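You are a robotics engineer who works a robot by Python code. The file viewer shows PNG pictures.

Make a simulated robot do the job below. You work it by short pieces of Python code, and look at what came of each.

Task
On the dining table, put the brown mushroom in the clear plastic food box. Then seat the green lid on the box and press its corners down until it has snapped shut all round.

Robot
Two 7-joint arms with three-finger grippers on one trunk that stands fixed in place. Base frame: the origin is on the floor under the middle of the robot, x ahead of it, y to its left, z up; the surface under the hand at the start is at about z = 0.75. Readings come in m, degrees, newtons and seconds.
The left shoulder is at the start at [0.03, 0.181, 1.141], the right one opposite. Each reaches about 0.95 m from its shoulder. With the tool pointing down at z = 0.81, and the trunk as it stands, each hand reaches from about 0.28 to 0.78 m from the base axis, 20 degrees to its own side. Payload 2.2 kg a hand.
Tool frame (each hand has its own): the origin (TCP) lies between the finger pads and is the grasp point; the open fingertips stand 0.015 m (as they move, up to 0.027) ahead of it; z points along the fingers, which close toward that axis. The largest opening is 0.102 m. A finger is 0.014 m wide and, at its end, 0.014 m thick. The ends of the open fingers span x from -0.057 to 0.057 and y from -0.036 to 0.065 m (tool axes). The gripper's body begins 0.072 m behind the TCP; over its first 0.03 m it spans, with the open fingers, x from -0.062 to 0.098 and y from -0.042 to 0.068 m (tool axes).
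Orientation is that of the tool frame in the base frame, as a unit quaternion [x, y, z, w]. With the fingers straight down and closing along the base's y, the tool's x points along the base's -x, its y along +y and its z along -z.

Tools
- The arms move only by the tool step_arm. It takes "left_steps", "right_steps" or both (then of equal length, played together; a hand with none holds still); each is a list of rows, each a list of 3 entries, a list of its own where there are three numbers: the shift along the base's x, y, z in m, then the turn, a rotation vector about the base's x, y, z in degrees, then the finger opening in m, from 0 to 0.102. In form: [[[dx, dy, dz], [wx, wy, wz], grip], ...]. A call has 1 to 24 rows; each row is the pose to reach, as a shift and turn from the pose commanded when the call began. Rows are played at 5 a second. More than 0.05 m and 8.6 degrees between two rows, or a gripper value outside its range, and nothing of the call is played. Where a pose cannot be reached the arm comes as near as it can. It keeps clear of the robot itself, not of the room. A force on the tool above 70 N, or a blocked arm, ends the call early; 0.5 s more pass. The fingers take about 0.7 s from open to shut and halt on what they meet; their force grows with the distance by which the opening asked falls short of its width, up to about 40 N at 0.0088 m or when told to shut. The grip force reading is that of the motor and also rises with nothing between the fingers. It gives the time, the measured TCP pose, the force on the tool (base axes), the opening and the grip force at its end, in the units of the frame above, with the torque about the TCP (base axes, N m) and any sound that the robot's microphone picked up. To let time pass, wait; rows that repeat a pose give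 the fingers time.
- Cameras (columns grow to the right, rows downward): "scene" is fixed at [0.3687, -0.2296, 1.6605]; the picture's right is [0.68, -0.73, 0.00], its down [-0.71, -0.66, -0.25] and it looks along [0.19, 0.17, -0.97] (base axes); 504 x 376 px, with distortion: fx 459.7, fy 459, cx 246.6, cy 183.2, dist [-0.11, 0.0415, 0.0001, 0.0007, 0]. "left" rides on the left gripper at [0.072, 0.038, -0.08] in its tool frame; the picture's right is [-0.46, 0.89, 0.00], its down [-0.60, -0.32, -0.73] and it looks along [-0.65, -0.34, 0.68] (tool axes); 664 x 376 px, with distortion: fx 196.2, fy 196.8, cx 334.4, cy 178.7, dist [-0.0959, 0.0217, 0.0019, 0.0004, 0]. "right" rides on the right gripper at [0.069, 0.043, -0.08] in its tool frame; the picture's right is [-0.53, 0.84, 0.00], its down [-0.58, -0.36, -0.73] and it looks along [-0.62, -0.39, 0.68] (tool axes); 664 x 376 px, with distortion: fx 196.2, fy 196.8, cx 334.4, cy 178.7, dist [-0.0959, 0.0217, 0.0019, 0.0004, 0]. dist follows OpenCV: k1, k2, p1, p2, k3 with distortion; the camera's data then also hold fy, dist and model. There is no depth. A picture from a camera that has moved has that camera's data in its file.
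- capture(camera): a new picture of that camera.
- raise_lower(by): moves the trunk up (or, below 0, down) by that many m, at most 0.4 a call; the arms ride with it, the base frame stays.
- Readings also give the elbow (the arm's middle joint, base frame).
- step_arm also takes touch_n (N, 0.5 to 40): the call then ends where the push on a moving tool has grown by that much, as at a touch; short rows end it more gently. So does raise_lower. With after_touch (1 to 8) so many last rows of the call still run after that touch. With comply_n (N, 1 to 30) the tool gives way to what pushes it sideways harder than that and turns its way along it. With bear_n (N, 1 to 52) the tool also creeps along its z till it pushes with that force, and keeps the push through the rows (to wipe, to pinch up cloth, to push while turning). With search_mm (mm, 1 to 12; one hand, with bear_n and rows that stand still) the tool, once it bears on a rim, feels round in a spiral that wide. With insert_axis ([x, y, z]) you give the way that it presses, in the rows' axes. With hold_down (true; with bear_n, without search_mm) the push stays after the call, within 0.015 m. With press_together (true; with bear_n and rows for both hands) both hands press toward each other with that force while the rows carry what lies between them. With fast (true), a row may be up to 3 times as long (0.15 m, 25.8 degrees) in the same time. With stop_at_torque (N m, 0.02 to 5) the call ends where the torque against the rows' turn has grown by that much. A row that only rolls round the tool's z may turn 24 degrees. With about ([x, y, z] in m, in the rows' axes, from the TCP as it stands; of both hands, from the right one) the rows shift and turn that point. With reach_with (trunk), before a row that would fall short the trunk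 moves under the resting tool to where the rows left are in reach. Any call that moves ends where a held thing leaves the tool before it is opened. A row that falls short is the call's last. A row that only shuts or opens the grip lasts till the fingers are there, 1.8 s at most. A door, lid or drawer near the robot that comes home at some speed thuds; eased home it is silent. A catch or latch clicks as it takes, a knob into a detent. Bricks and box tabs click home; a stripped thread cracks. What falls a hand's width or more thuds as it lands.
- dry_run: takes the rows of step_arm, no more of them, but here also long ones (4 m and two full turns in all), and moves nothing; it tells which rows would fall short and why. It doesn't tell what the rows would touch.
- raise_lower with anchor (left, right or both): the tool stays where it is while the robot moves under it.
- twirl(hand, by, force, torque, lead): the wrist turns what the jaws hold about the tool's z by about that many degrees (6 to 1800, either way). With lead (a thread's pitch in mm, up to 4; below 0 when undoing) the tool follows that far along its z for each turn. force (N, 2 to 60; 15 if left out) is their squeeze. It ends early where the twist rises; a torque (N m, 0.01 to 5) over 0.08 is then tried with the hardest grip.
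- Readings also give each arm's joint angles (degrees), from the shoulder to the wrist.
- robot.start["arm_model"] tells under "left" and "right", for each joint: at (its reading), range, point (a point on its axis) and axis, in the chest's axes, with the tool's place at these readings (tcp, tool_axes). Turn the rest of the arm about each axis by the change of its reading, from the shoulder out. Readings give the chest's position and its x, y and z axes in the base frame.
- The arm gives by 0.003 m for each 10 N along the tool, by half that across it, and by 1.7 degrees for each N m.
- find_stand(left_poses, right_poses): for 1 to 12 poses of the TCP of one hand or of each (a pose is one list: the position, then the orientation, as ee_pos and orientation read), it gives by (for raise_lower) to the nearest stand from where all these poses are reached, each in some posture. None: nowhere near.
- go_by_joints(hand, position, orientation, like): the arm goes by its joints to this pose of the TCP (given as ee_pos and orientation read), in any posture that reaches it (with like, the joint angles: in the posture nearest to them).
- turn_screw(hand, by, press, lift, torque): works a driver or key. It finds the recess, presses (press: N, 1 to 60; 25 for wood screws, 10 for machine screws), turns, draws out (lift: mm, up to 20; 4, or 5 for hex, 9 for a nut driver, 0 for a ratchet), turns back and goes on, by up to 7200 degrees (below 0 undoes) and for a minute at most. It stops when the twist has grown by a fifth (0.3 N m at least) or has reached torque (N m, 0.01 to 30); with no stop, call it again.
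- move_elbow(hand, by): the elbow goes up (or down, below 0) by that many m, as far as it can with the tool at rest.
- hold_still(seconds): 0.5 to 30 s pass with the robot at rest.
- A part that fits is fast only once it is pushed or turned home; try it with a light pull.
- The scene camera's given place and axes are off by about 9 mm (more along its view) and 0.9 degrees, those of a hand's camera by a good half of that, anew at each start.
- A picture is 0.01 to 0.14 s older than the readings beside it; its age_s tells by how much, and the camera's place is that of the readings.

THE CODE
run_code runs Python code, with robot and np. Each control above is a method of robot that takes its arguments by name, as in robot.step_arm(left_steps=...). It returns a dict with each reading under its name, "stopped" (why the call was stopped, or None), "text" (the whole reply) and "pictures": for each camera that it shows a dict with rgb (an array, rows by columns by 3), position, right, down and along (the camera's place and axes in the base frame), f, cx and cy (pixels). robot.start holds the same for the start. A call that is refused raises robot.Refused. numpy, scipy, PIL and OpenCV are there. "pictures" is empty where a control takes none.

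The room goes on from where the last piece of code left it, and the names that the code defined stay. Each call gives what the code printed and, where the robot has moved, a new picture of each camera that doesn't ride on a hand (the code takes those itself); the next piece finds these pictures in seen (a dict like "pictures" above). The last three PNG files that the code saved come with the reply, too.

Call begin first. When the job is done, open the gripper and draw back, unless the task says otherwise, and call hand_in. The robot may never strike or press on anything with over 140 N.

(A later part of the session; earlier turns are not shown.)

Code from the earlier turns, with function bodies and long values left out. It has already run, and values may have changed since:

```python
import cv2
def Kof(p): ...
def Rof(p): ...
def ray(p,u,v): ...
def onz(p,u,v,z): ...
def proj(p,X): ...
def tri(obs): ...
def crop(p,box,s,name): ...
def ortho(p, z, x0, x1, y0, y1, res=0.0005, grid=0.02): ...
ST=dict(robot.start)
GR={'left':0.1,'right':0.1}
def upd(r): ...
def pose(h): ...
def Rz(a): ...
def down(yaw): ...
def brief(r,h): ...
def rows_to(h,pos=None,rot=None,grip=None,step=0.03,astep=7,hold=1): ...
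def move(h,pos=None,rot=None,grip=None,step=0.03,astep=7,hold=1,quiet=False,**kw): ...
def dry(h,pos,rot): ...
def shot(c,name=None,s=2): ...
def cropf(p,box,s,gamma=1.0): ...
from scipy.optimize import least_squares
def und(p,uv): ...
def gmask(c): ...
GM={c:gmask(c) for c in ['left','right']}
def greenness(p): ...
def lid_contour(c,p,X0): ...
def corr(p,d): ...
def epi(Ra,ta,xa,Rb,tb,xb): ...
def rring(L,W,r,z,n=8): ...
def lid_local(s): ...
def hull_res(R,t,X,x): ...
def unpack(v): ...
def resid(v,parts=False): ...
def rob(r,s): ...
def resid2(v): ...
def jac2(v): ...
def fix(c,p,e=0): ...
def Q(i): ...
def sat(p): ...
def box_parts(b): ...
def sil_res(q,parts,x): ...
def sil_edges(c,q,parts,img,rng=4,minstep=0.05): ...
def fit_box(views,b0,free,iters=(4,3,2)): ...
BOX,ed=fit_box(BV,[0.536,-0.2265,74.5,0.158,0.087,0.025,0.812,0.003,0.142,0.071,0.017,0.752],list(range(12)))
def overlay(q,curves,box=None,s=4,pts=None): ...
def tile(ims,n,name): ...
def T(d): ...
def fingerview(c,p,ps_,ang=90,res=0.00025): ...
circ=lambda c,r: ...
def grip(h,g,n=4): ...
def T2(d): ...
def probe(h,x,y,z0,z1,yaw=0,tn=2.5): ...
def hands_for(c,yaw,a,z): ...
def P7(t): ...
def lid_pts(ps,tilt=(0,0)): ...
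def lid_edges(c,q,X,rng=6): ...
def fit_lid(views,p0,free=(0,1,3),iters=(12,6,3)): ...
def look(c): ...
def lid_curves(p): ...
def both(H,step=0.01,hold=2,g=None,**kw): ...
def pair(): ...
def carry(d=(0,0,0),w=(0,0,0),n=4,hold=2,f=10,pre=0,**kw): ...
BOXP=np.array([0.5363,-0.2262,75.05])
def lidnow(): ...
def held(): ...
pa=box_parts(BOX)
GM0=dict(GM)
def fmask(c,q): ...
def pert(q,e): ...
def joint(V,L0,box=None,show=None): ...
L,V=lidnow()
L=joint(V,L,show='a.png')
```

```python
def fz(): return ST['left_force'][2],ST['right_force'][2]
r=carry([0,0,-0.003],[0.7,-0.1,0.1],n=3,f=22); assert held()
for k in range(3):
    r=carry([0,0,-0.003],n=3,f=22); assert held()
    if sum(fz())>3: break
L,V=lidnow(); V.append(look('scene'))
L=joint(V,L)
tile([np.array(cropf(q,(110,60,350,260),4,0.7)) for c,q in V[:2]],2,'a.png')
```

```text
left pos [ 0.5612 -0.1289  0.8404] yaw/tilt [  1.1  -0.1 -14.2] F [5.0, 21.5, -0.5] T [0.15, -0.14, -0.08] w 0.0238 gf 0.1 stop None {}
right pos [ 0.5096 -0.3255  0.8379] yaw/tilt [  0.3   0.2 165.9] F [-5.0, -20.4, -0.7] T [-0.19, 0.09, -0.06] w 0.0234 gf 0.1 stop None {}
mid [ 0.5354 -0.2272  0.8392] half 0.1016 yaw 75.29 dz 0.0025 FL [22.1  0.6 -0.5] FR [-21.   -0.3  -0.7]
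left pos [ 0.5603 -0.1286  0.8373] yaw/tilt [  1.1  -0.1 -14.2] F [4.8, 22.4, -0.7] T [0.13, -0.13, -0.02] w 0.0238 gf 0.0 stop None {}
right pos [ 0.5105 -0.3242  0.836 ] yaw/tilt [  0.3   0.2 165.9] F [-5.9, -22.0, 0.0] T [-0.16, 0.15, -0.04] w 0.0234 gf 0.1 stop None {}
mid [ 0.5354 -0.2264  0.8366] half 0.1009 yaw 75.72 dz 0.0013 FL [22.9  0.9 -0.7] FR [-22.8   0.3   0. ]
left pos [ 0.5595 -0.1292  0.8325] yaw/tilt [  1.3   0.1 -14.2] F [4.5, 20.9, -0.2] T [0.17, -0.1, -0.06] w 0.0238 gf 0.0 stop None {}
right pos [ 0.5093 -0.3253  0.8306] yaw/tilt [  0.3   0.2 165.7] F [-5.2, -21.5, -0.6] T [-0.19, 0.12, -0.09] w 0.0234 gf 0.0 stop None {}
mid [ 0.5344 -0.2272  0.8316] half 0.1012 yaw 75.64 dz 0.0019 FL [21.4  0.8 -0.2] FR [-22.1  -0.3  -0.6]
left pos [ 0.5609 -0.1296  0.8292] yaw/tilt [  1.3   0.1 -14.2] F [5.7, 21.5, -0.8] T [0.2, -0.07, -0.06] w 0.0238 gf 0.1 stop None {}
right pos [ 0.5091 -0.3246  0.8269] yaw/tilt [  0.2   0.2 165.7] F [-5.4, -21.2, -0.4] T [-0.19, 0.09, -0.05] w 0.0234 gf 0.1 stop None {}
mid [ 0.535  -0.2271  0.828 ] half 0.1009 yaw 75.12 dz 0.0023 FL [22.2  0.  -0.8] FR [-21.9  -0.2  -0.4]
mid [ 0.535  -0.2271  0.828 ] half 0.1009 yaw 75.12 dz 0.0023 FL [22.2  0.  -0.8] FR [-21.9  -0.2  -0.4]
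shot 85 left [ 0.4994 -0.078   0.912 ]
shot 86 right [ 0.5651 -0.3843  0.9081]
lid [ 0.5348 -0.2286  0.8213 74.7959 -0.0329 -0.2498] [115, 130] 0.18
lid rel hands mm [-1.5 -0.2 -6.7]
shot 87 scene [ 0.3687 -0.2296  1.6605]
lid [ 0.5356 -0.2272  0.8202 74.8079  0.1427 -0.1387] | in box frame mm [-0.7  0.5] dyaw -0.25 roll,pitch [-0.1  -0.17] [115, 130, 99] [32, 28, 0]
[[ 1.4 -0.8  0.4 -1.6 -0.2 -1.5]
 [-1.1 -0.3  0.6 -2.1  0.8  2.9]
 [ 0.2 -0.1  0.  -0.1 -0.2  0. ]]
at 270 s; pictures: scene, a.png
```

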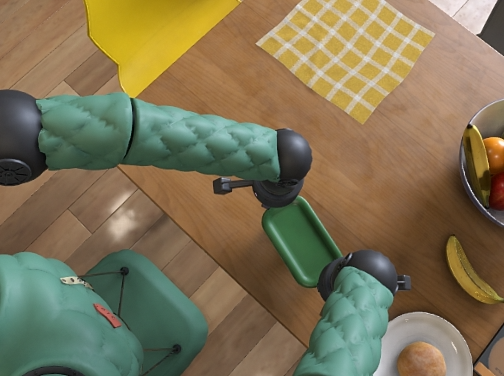

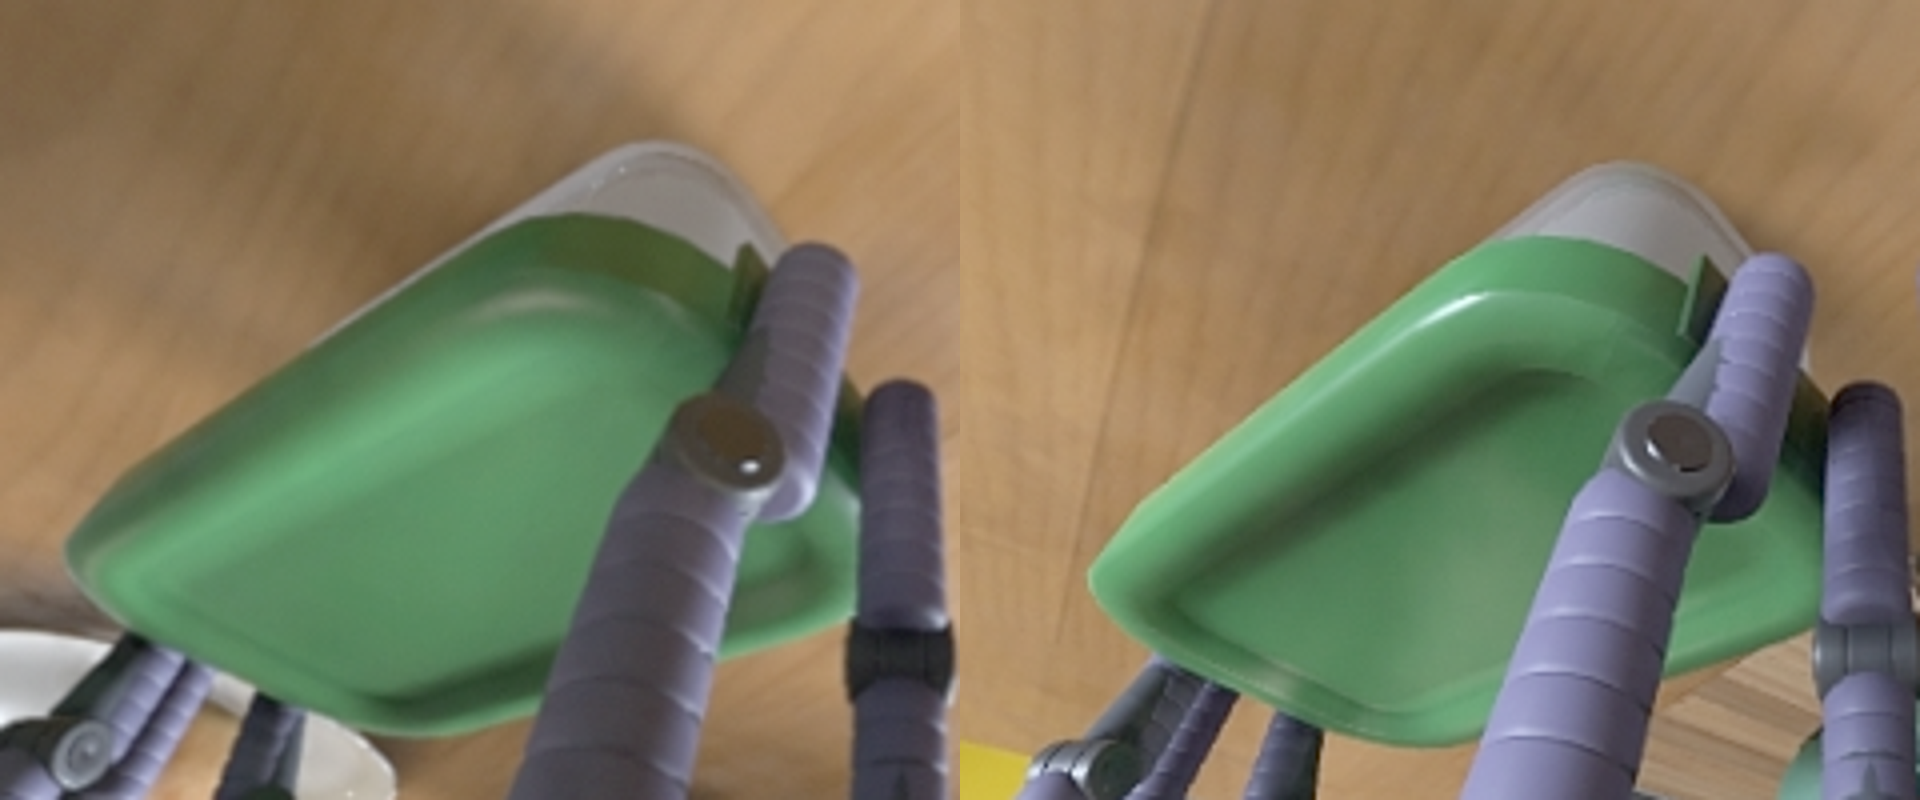

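```python
for k in range(6):
    r=carry([0.0002,0.0002,-0.002] if k<2 else [0,0,-0.002],n=3,f=20); assert held() or np.linalg.norm(pose('left')[0]-pose('right')[0])>0.198
    if min(fz())>1.5 or sum(fz())>7: break
print(r['text'])
L,V=lidnow(); V.append(look('scene'))
L=joint(V,L)
tile([np.array(cropf(q,(110,60,350,260),4,0.7)) for c,q in V[:2]],2,'a.png')
```

```text
left pos [ 0.561  -0.1299  0.8278] yaw/tilt [  1.3   0.1 -14.2] F [5.2, 20.4, 0.1] T [0.19, -0.05, -0.05] w 0.0238 gf 0.1 stop None {}
right pos [ 0.5087 -0.3253  0.8273] yaw/tilt [  0.2   0.2 165.9] F [-5.4, -20.6, 0.8] T [-0.22, 0.08, -0.04] w 0.0234 gf 0.0 stop None {}
mid [ 0.5349 -0.2276  0.8276] half 0.1011 yaw 75.02 dz 0.0005 FL [21.1  0.3  0.1] FR [-21.3  -0.1   0.8]
left pos [ 0.5609 -0.1288  0.8264] yaw/tilt [  1.    0.  -14.2] F [3.3, 18.0, 0.1] T [0.15, -0.06, -0.07] w 0.0238 gf 0.1 stop None {}
right pos [ 0.5083 -0.325   0.8247] yaw/tilt [  0.2   0.2 165.7] F [-4.3, -18.0, -0.6] T [-0.15, 0.04, -0.07] w 0.0234 gf 0.1 stop None {}
mid [ 0.5346 -0.2269  0.8256] half 0.1016 yaw 74.99 dz 0.0017 FL [18.2  1.5  0.1] FR [-18.5  -0.5  -0.6]
left pos [ 0.5612 -0.1286  0.8241] yaw/tilt [  1.    0.  -14.2] F [4.0, 19.7, 0.1] T [0.15, -0.05, -0.09] w 0.0238 gf 0.0 stop None {}
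right pos [ 0.5107 -0.3253  0.8237] yaw/tilt [  0.2   0.2 165.7] F [-4.3, -19.8, 0.5] T [-0.19, 0.08, -0.1] w 0.0234 gf 0.1 stop None {}
mid [ 0.536  -0.227   0.8239] half 0.1015 yaw 75.6 dz 0.0004 FL [20.1  1.   0.1] FR [-20.2  -0.8   0.5]
left pos [ 0.5613 -0.1292  0.823 ] yaw/tilt [  1.    0.  -14.2] F [6.1, 19.4, 0.6] T [0.17, -0.08, -0.03] w 0.0238 gf 0.0 stop None {}
right pos [ 0.509  -0.3243  0.8204] yaw/tilt [  0.2   0.2 165.9] F [-5.1, -19.9, -0.6] T [-0.16, 0.09, -0.03] w 0.0234 gf 0.1 stop None {}
mid [ 0.5352 -0.2268  0.8217] half 0.101 yaw 74.99 dz 0.0026 FL [20.3 -0.9  0.6] FR [-20.5  -0.2  -0.6]
left pos [ 0.5619 -0.1296  0.8213] yaw/tilt [  1.   -0.1 -14.2] F [4.7, 21.1, 3.0] T [0.13, -0.1, -0.1] w 0.0238 gf 0.1 stop None {}
right pos [ 0.5091 -0.3243  0.8203] yaw/tilt [ -0.  -0. 166.] F [-4.8, -20.1, 4.3] T [-0.18, 0.05, -0.05] w 0.0234 gf 0.2 stop None {}
mid [ 0.5355 -0.227   0.8208] half 0.1009 yaw 74.83 dz 0.001 FL [21.6  1.   3. ] FR [-20.6  -0.6   4.3]
clock: 276.1
left_ee_pos: [0.5619, -0.1296, 0.8213]
left_orientation: [0.124, 0.992, 0.009, 0.001]
left_force: [4.7, 21.1, 3.0]
left_mean force: [4.75, 19.66, 2.05]
left_wrist_torque: [0.13, -0.1, -0.1]
left_gripper_width: 0.0238
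left_grip_force: 0.1
left_joint angles: [-29.5, 53.3, 19.7, 63.6, -22.3, 55.8, 29.8]
left_elbow: [0.3247, 0.0697, 1.2215]
right_ee_pos: [0.5091, -0.3243, 0.8203]
right_orientation: [0.993, -0.122, 0.0, 0.0]
right_force: [-4.8, -20.1, 4.3]
right_mean force: [-4.73, -18.93, 3.59]
right_wrist_torque: [-0.18, 0.05, -0.05]
right_gripper_width: 0.0234
right_grip_force: 0.2
right_joint angles: [15.1, 26.0, 13.9, 97.2, -30.2, 41.3, -158.4]
right_elbow: [0.2536, -0.3347, 1.2889]
left joints allow a turn about the tool's z of: [200.0, -140.0]
right joints allow a turn about the tool's z of: [330.0, -10.0]
trunk travel left (down, up): [-0.124, 0.416]
chest position: [0.0027, -0.0015, 1.0393]
chest axes: [[1.0, 0.0, -0.003], [0.0, 1.0, 0.0014], [0.003, -0.0014, 1.0]]
mid [ 0.5355 -0.227   0.8208] half 0.1009 yaw 74.83 dz 0.001 FL [21.6  1.   3. ] FR [-20.6  -0.6   4.3]
shot 88 left [ 0.5007 -0.0749  0.9039]
shot 89 right [ 0.5674 -0.3829  0.9   ]
lid [ 0.5369 -0.2273  0.8127 74.976  -0.2156 -0.4073] [114, 131] 0.35
lid rel hands mm [-0.1 -1.4 -8.1]
shot 90 scene [ 0.3687 -0.2296  1.6605]
lid [ 0.5364 -0.2267  0.8124 74.8667 -0.039  -0.3832] | in box frame mm [-0.  -0.2] dyaw -0.2 roll,pitch [-0.38 -0.06] [114, 130, 97] [29, 24, 0]
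[[-0.5 -0.4  0.8 -1.3  0.8  0.1]
 [ 0.2  0.3  0.8 -1.1 -0.1  1.9]
 [ 0.3 -0.2  0.  -0.1 -0.2  0. ]]
at 276 s; pictures: scene, a.png
```

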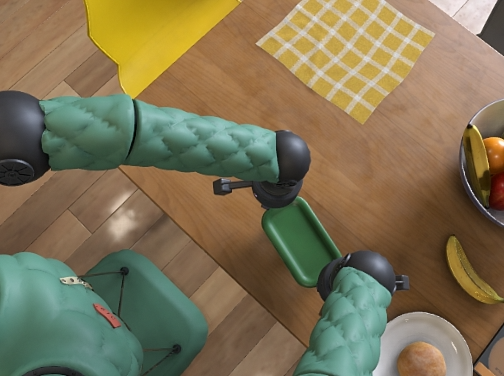

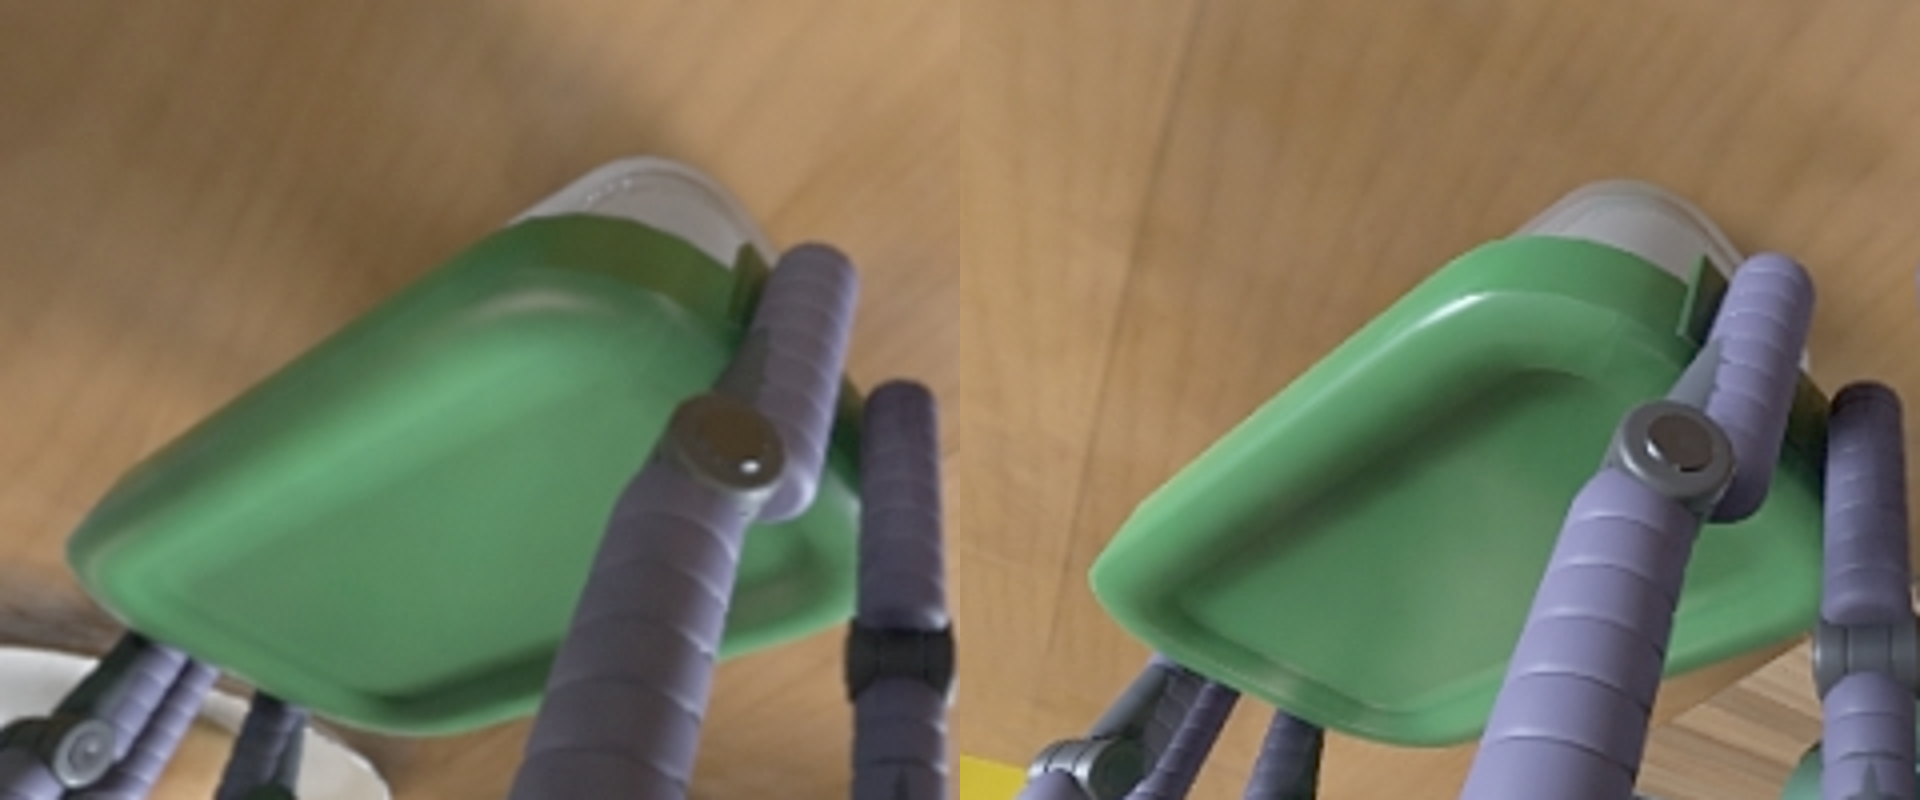

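```python
m,u=pair(); n=10
r=upd(robot.step_arm(left_steps=[[list(u*0.014*i/n+[0,0,0.0008*min(i,3)/3]),[0,0,0],0.026] for i in range(1,n+1)],right_steps=[[list(-u*0.014*i/n+[0,0,0.0008*min(i,3)/3]),[0,0,0],0.026] for i in range(1,n+1)]))
pair()
both(hands_for(BOXP,75,0.115,0.865),step=0.012)
V=[look('left'),look('right'),look('scene')]
L1=joint(V,L,show='a.png')
```

```text
mid [ 0.5355 -0.227   0.8208] half 0.1009 yaw 74.83 dz 0.001 FL [21.6  1.   3. ] FR [-20.6  -0.6   4.3]
mid [ 0.5346 -0.2256  0.8193] half 0.1092 yaw 75.61 dz 0.0002 FL [-0.8 -0.3  0.3] FR [ 0.1 -0.1 -0.9]
left pos [ 0.5669 -0.1167  0.8679] yaw/tilt [ -0.1   0.1 -15.1] F [0.0, 0.2, 0.7] T [-0.04, -0.01, -0.02] w 0.0239 gf 0.1 stop None {}
right pos [ 0.5047 -0.3368  0.8637] yaw/tilt [  0.5  -0.2 165.5] F [0.5, 0.0, 0.2] T [0.0, 0.0, -0.02] w 0.0232 gf 0.1 stop None {}
shot 91 left [ 0.5061 -0.0611  0.9475]
shot 92 right [ 0.5635 -0.3953  0.9433]
shot 93 scene [ 0.3687 -0.2296  1.6605]
lid [ 0.5355 -0.2262  0.8127 75.6515  0.0718 -0.2884] | in box frame mm [0.3 0.9] dyaw 0.59 roll,pitch [-0.26 -0.14] [147, 136, 127] [20, 18, 0]
[[ 0.1  0.3  0.4  0.5 -0.  -0.2]
 [ 0.2  0.   0.6 -0.2 -0.9  0.7]
 [ 0.1 -0.1  0.  -0.1 -0.1  0. ]]
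at 280 s; pictures: scene, a.png
```

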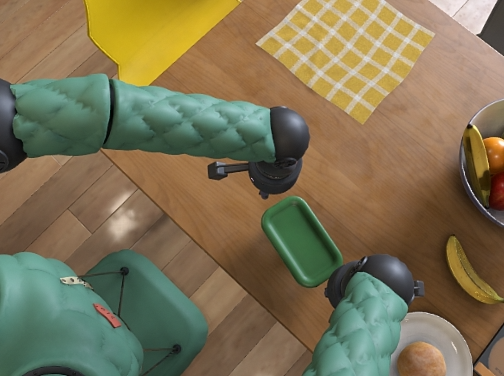

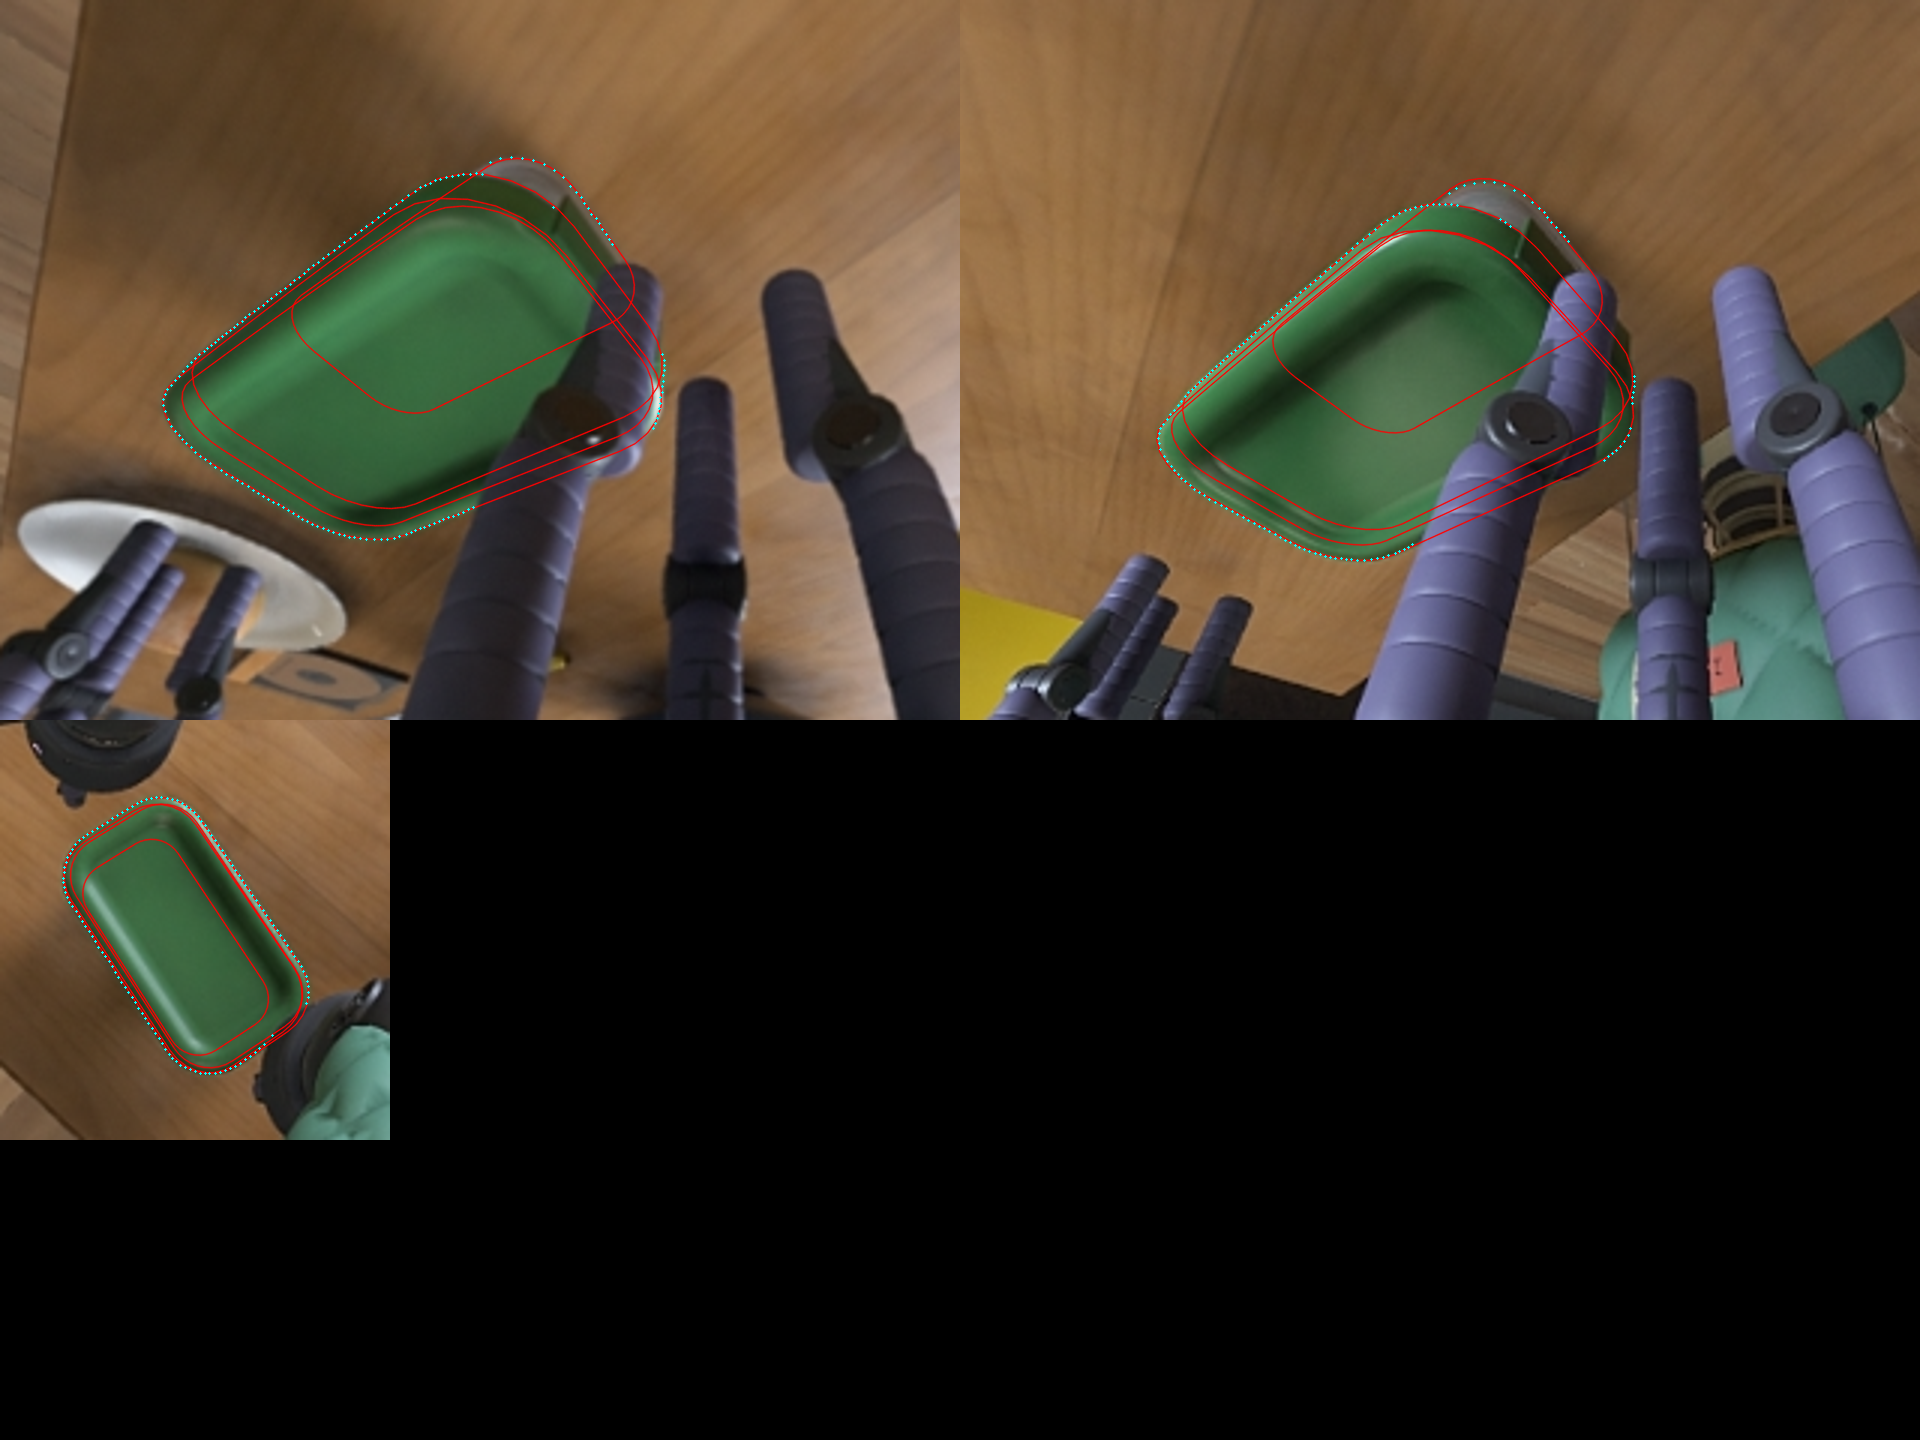

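```python
KNOWN=set(ST.keys())|{'pictures'}
def extra(r):
    for l in r['text'].split('\n'):
        if any(w in l.lower() for w in ('sound','click','hear','snap','thud','crack','microphone')) or l.split(':')[0] not in KNOWN: print('  >>',l)
LC0=np.array([0.5359,-0.2264,0])
def corner(sx,sy,z,ax=0.063,lat=0.027): return LC0+Rz(75.3).apply([sx*ax,sy*lat,0])+[0,0,z]
def touch(h,sx,sy,yaw):
    move(h,corner(sx,sy,0.852),down(yaw),hold=2,quiet=True)
    r=move(h,corner(sx,sy,0.83),down(yaw),step=0.0012,touch_n=2.5); extra(r); return r
move('right',corner(-1,-1,0.865)+[0,-0.02,0],down(90),grip=0.0)
move('left',corner(1,1,0.865)+[0,0.02,0],down(30),grip=0.0)
touch('right',-1,-1,90); touch('left',1,1,30)
def press(hs,f,n=10,**kw):
    r=upd(robot.step_arm(**{h+'_steps':[[[0,0,0],[0,0,0],GR[h]]]*n for h in hs},bear_n=f,**kw))
    print('press',hs,f)
    for h in hs: brief(r,h)
    extra(r); return r
r=press(['left','right'],6)
V=[look('left'),look('right')]
tile([q['rgb'] for c,q in V],1,'a.png')
```

```text
right pos [ 0.548  -0.3136  0.8659] yaw/tilt [ 0.   0.4 89.7] F [-0.6, 0.5, 0.2] T [0.02, -0.01, -0.02] w 0.0002 gf 40.0 stop None {}
left pos [ 0.5253 -0.1382  0.8646] yaw/tilt [ 0.2  0.3 30. ] F [-0.5, 0.9, -0.2] T [0.0, -0.04, -0.01] w 0.0 gf 39.9 stop None {}
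right pos [ 0.5467 -0.2955  0.8432] yaw/tilt [ 0.3 -0.1 90.2] F [-0.1, 1.0, -0.2] T [0.02, -0.01, -0.01] w 0.0002 gf 40.2 stop stopped in row 11 (right hand): the force on the tool changed by as much as was asked; the commanded pose now lies on the row's line, as far along as the tool got {}
  >> stopped in row 11 (right hand): the force on the tool changed by as much as was asked; the commanded pose now lies on the row's line, as far along as the tool got
left pos [ 0.5257 -0.1587  0.8421] yaw/tilt [ 0.  0. 30.] F [-0.7, 0.1, -0.5] T [0.02, 0.0, -0.01] w 0.0 gf 39.7 stop stopped in row 11 (left hand): the force on the tool changed by as much as was asked; the commanded pose now lies on the row's line, as far along as the tool got {}
  >> stopped in row 11 (left hand): the force on the tool changed by as much as was asked; the commanded pose now lies on the row's line, as far along as the tool got
press ['left', 'right'] 6
left pos [ 0.5259 -0.1587  0.842 ] yaw/tilt [ 0.  -0.1 30. ] F [-1.5, -1.3, 6.3] T [0.02, 0.03, 0.02] w 0.0 gf 36.9 stop None {}
right pos [ 0.5452 -0.2944  0.842 ] yaw/tilt [-0.1 -0.1 89.8] F [-1.3, 0.4, 6.6] T [-0.03, -0.01, 0.02] w 0.0002 gf 36.4 stop None {}
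shot 94 left [ 0.4456 -0.1627  0.9232]
shot 95 right [ 0.5017 -0.3621  0.9223]
at 295 s; pictures: scene, a.png
```

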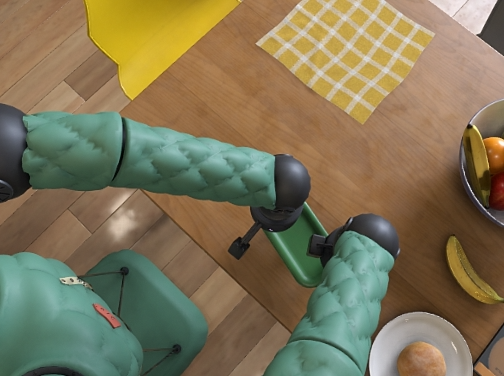

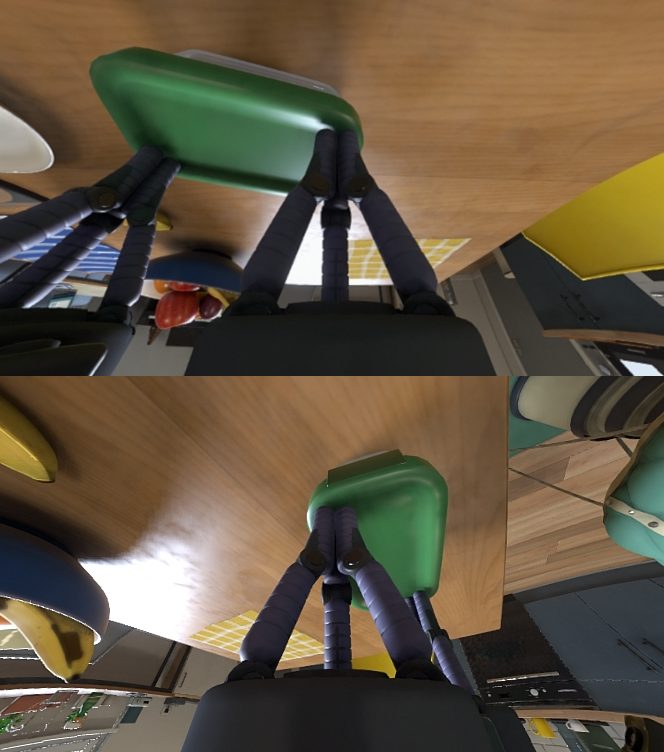

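```python
for f in (12,18,24,30):
    r=press(['left','right'],f,n=8)
    if r['stopped']: break
V=[look('left'),look('right')]
tile([q['rgb'] for c,q in V],1,'a.png')
```

```text
press ['left', 'right'] 12
left pos [ 0.5261 -0.1589  0.8419] yaw/tilt [ 0.  -0.2 30. ] F [0.4, 2.2, 10.8] T [0.04, 0.04, 0.0] w 0.0 gf 36.3 stop None {}
right pos [ 0.5471 -0.294   0.843 ] yaw/tilt [-0.5 -0.3 89.8] F [-1.7, -0.1, 11.4] T [-0.03, 0.02, 0.05] w 0.0002 gf 37.2 stop None {}
press ['left', 'right'] 18
left pos [ 0.5278 -0.1584  0.8423] yaw/tilt [-0.1 -0.2 30. ] F [-2.5, 1.4, 18.8] T [0.1, 0.06, -0.01] w 0.0 gf 37.2 stop None {}
right pos [ 0.5473 -0.2941  0.8428] yaw/tilt [-0.5 -0.4 89.8] F [-2.7, 1.1, 17.4] T [-0.05, 0.06, 0.03] w 0.0002 gf 37.1 stop None {}
press ['left', 'right'] 24
left pos [ 0.5282 -0.1585  0.8422] yaw/tilt [-0.3 -0.5 30.1] F [-3.5, 0.3, 25.7] T [0.08, 0.09, -0.03] w 0.0 gf 36.8 stop None {}
right pos [ 0.5471 -0.2951  0.8418] yaw/tilt [-0.6 -0.4 89.8] F [-4.4, 2.0, 23.6] T [-0.08, 0.08, 0.04] w 0.0002 gf 36.8 stop None {}
press ['left', 'right'] 30
left pos [ 0.5284 -0.1585  0.8415] yaw/tilt [-0.5 -0.5 30.1] F [-3.4, 1.0, 31.0] T [0.14, 0.12, -0.05] w 0.0 gf 36.9 stop None {}
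right pos [ 0.5475 -0.2952  0.8417] yaw/tilt [-1.  -0.4 89.7] F [-4.0, 1.6, 29.2] T [-0.12, 0.06, 0.02] w 0.0002 gf 36.9 stop None {}
shot 96 left [ 0.4451 -0.162   0.9231]
shot 97 right [ 0.5031 -0.3619  0.9202]
at 302 s; pictures: scene, a.png
```

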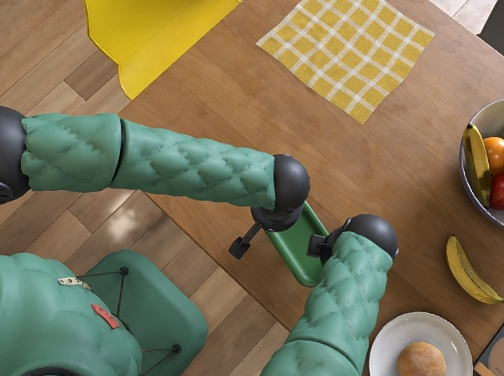

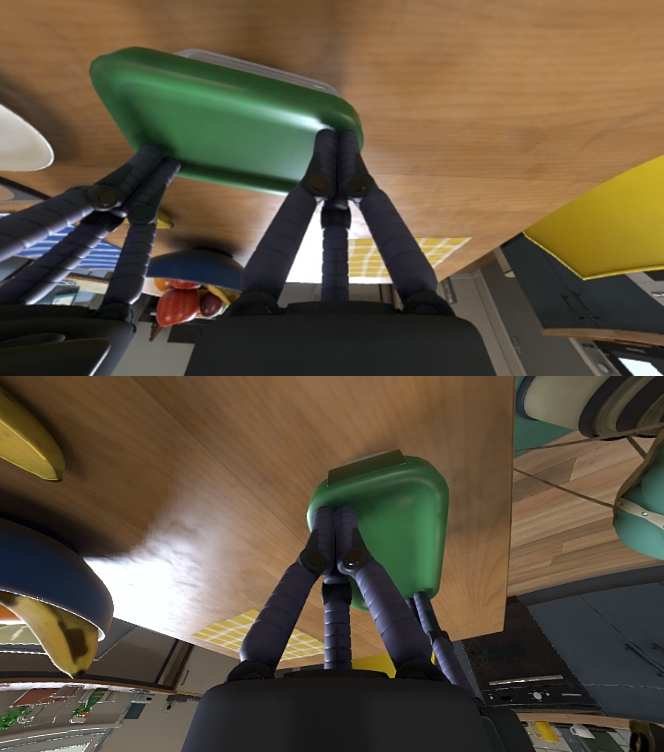

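```python
print(sorted(KNOWN))
r=press(['left','right'],6,n=8)
r=press(['right'],4,n=5,hold_down=True)
for f in (20,28,36,44):
    r=press(['left'],f,n=8); brief(r,'right')
    if r['stopped']: break
V=[look('left'),look('right')]
tile([q['rgb'] for c,q in V],1,'a.png')
```

```text
['arm_model', 'chest axes', 'chest position', 'clock', 'heard', 'left hand out of reach, approached as far as the arm can', "left joints allow a turn about the tool's z of", 'left_ee_pos', 'left_elbow', 'left_force', 'left_grip_force', 'left_gripper_width', 'left_joint angles', 'left_mean force', 'left_orientation', 'left_wrist_torque', 'pictures', "right joints allow a turn about the tool's z of", 'right_ee_pos', 'right_elbow', 'right_force', 'right_grip_force', 'right_gripper_width', 'right_joint angles', 'right_mean force', 'right_orientation', 'right_wrist_torque', 'stopped', 'stopped in row 10 (left hand)', 'stopped in row 12 (left hand)', 'stopped in row 13 (left hand)', 'stopped in row 14 (right hand)', 'stopped in row 7 (right hand)', 'stopped in row 9 (right hand)', 'text', 'trunk travel left (down, up)']
press ['left', 'right'] 6
left pos [ 0.5284 -0.1585  0.8419] yaw/tilt [-0.1 -0.2 30. ] F [1.9, -0.6, 5.1] T [-0.04, -0.04, 0.0] w 0.0 gf 37.2 stop None {}
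right pos [ 0.5474 -0.2952  0.8423] yaw/tilt [-0.4 -0.5 89.8] F [2.7, -0.3, 6.1] T [-0.03, -0.08, 0.01] w 0.0002 gf 36.7 stop None {}
press ['right'] 4
right pos [ 0.5469 -0.2952  0.8423] yaw/tilt [-0.4 -0.5 89.8] F [1.9, 0.0, 4.4] T [-0.07, -0.03, -0.02] w 0.0002 gf 36.8 stop None {}
  >> right_still pressing with: 4
press ['left'] 20
left pos [ 0.5283 -0.1584  0.8416] yaw/tilt [-0.1 -0.5 29.9] F [-2.5, 1.4, 20.1] T [0.12, 0.07, -0.09] w 0.0 gf 36.8 stop None {}
  >> right_still pressing with: 4
right pos [ 0.5465 -0.2946  0.843 ] yaw/tilt [-0.4 -0.5 89.8] F [0.7, 0.6, 3.1] T [-0.06, 0.01, -0.01] w 0.0002 gf 36.5 stop None {}
press ['left'] 28
left pos [ 0.5289 -0.1584  0.8414] yaw/tilt [-0.1 -0.5 29.9] F [-4.8, 3.0, 27.8] T [0.16, 0.13, -0.08] w 0.0 gf 36.8 stop None {}
  >> right_still pressing with: 4
right pos [ 0.5462 -0.2947  0.8431] yaw/tilt [-0.4 -0.4 89.8] F [-0.6, -0.7, 4.2] T [-0.06, 0.03, 0.02] w 0.0002 gf 37.3 stop None {}
press ['left'] 36
left pos [ 0.5304 -0.159   0.8421] yaw/tilt [ 0.  -0.5 29.9] F [-1.2, 1.4, 3.8] T [0.07, 0.07, -0.01] w 0.0 gf 36.7 stop stopped in row 7 (right hand): the held thing left the tool; the commanded pose is now the measured one {}
  >> right_still pressing with: 4
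right pos [ 0.5463 -0.2949  0.8427] yaw/tilt [-0.3 -0.1 89.7] F [-2.2, 0.1, 5.6] T [-0.04, 0.02, -0.01] w 0.0002 gf 39.9 stop stopped in row 7 (right hand): the held thing left the tool; the commanded pose is now the measured one {}
shot 98 left [ 0.4481 -0.1633  0.9235]
shot 99 right [ 0.5012 -0.3628  0.9223]
at 311 s; pictures: scene, a.png
```

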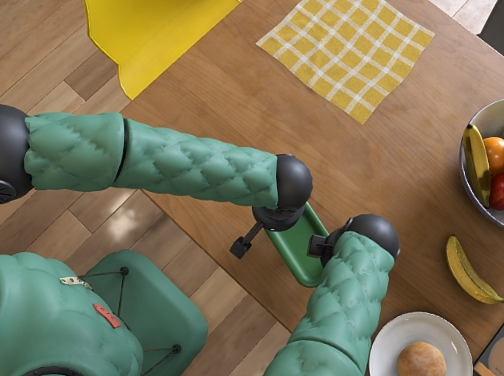

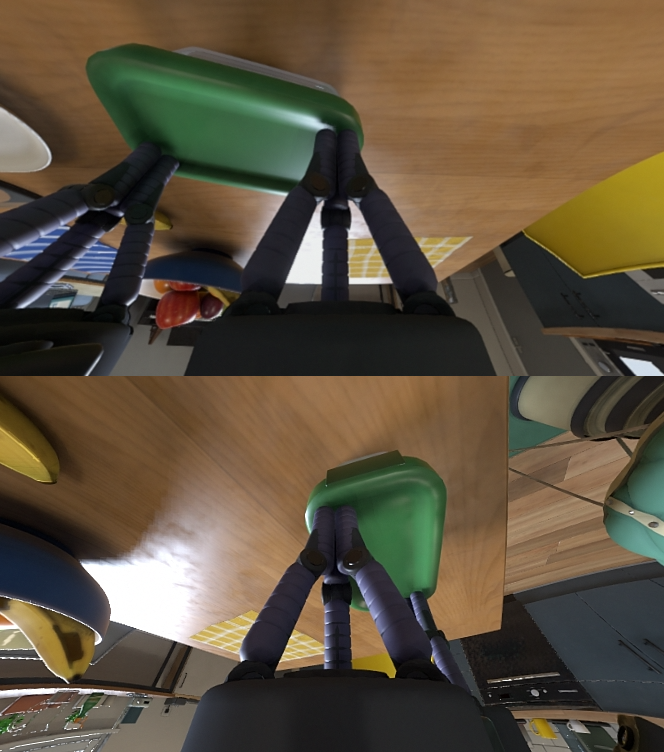

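```python
print(ST['heard']); print(r['text'])
both({'left':(pose('left')[0]+[0,0,0.02],down(30)),'right':(pose('right')[0]+[0,0,0.02],down(90))},step=0.005)
move('left',corner(1,1,0.87)+[0,0.05,0],down(-15),hold=2)
move('right',corner(-1,-1,0.87)+[-0.02,-0.05,0],down(120),hold=2)
V=[look('left'),look('right'),look('scene')]
L2=joint(V,L1,show='a.png')
```

```text
snap
clock: 310.6
left_ee_pos: [0.5304, -0.159, 0.8421]
left_orientation: [-0.258, 0.966, 0.0, 0.004]
left_force: [-1.2, 1.4, 3.8]
left_mean force: [-5.74, 4.9, 34.11]
left_wrist_torque: [0.07, 0.07, -0.01]
left_gripper_width: 0.0
left_grip_force: 36.7
left_joint angles: [-33.7, 49.4, 23.0, 64.6, -20.5, 55.8, 77.1]
left_elbow: [0.3066, 0.0579, 1.2349]
right_ee_pos: [0.5463, -0.2949, 0.8427]
right_orientation: [-0.705, 0.709, -0.002, 0.001]
right_force: [-2.2, 0.1, 5.6]
right_mean force: [1.32, -1.36, 3.74]
right_still pressing with: 4
right_wrist_torque: [-0.04, 0.02, -0.01]
right_gripper_width: 0.0002
right_grip_force: 39.9
right_joint angles: [10.3, 27.0, 16.3, 89.6, -27.8, 46.5, -80.9]
right_elbow: [0.2673, -0.3169, 1.2842]
left joints allow a turn about the tool's z of: [250.0, -90.0]
trunk travel left (down, up): [-0.125, 0.415]
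chest position: [0.003, -0.0005, 1.0383]
chest axes: [[1.0, -0.0001, -0.0025], [0.0001, 1.0, 0.0012], [0.0025, -0.0012, 1.0]]
stopped in row 7 (right hand): the held thing left the tool; the commanded pose is now the measured one
left pos [ 0.5301 -0.1602  0.8447] yaw/tilt [-0.2 -0.5 29.9] F [-0.6, -0.6, 0.8] T [0.04, -0.04, -0.04] w 0.0 gf 39.7 stop stopped in row 3 (left hand): the held thing left the tool; the commanded pose is now the measured one {}
right pos [ 0.5443 -0.293   0.8428] yaw/tilt [-0.1 -0.1 89.8] F [-0.2, 1.0, -0.2] T [0.03, 0.01, -0.01] w 0.0002 gf 39.5 stop stopped in row 3 (left hand): the held thing left the tool; the commanded pose is now the measured one {}
left pos [ 0.5249 -0.1082  0.8695] yaw/tilt [  0.   -0.1 -15.1] F [-0.3, 0.5, -0.1] T [0.0, 0.0, 0.02] w 0.0 gf 39.7 stop None {}
right pos [ 0.5275 -0.3468  0.8692] yaw/tilt [ -0.   -0.1 120.2] F [-0.7, -0.5, -0.5] T [-0.03, 0.0, 0.0] w 0.0002 gf 40.0 stop None {}
shot 100 left [ 0.464  -0.0532  0.9507]
shot 101 right [ 0.5239 -0.4263  0.9498]
shot 102 scene [ 0.3687 -0.2296  1.6605]
lid [ 0.5367 -0.2275  0.8136 74.7895  0.049  -0.6375] | in box frame mm [-0.7 -0.7] dyaw -0.27 roll,pitch [-0.6  -0.21] [99, 71, 136] [44, 6, 0]
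[[-0.  -0.1 -0.1 -0.2 -0.5  0.8]
 [ 0.4  0.5  0.6  0.8 -1.   0.3]
 [ 0.  -0.   0.  -0.  -0.  -0. ]]
at 315 s; pictures: scene, a.png
```

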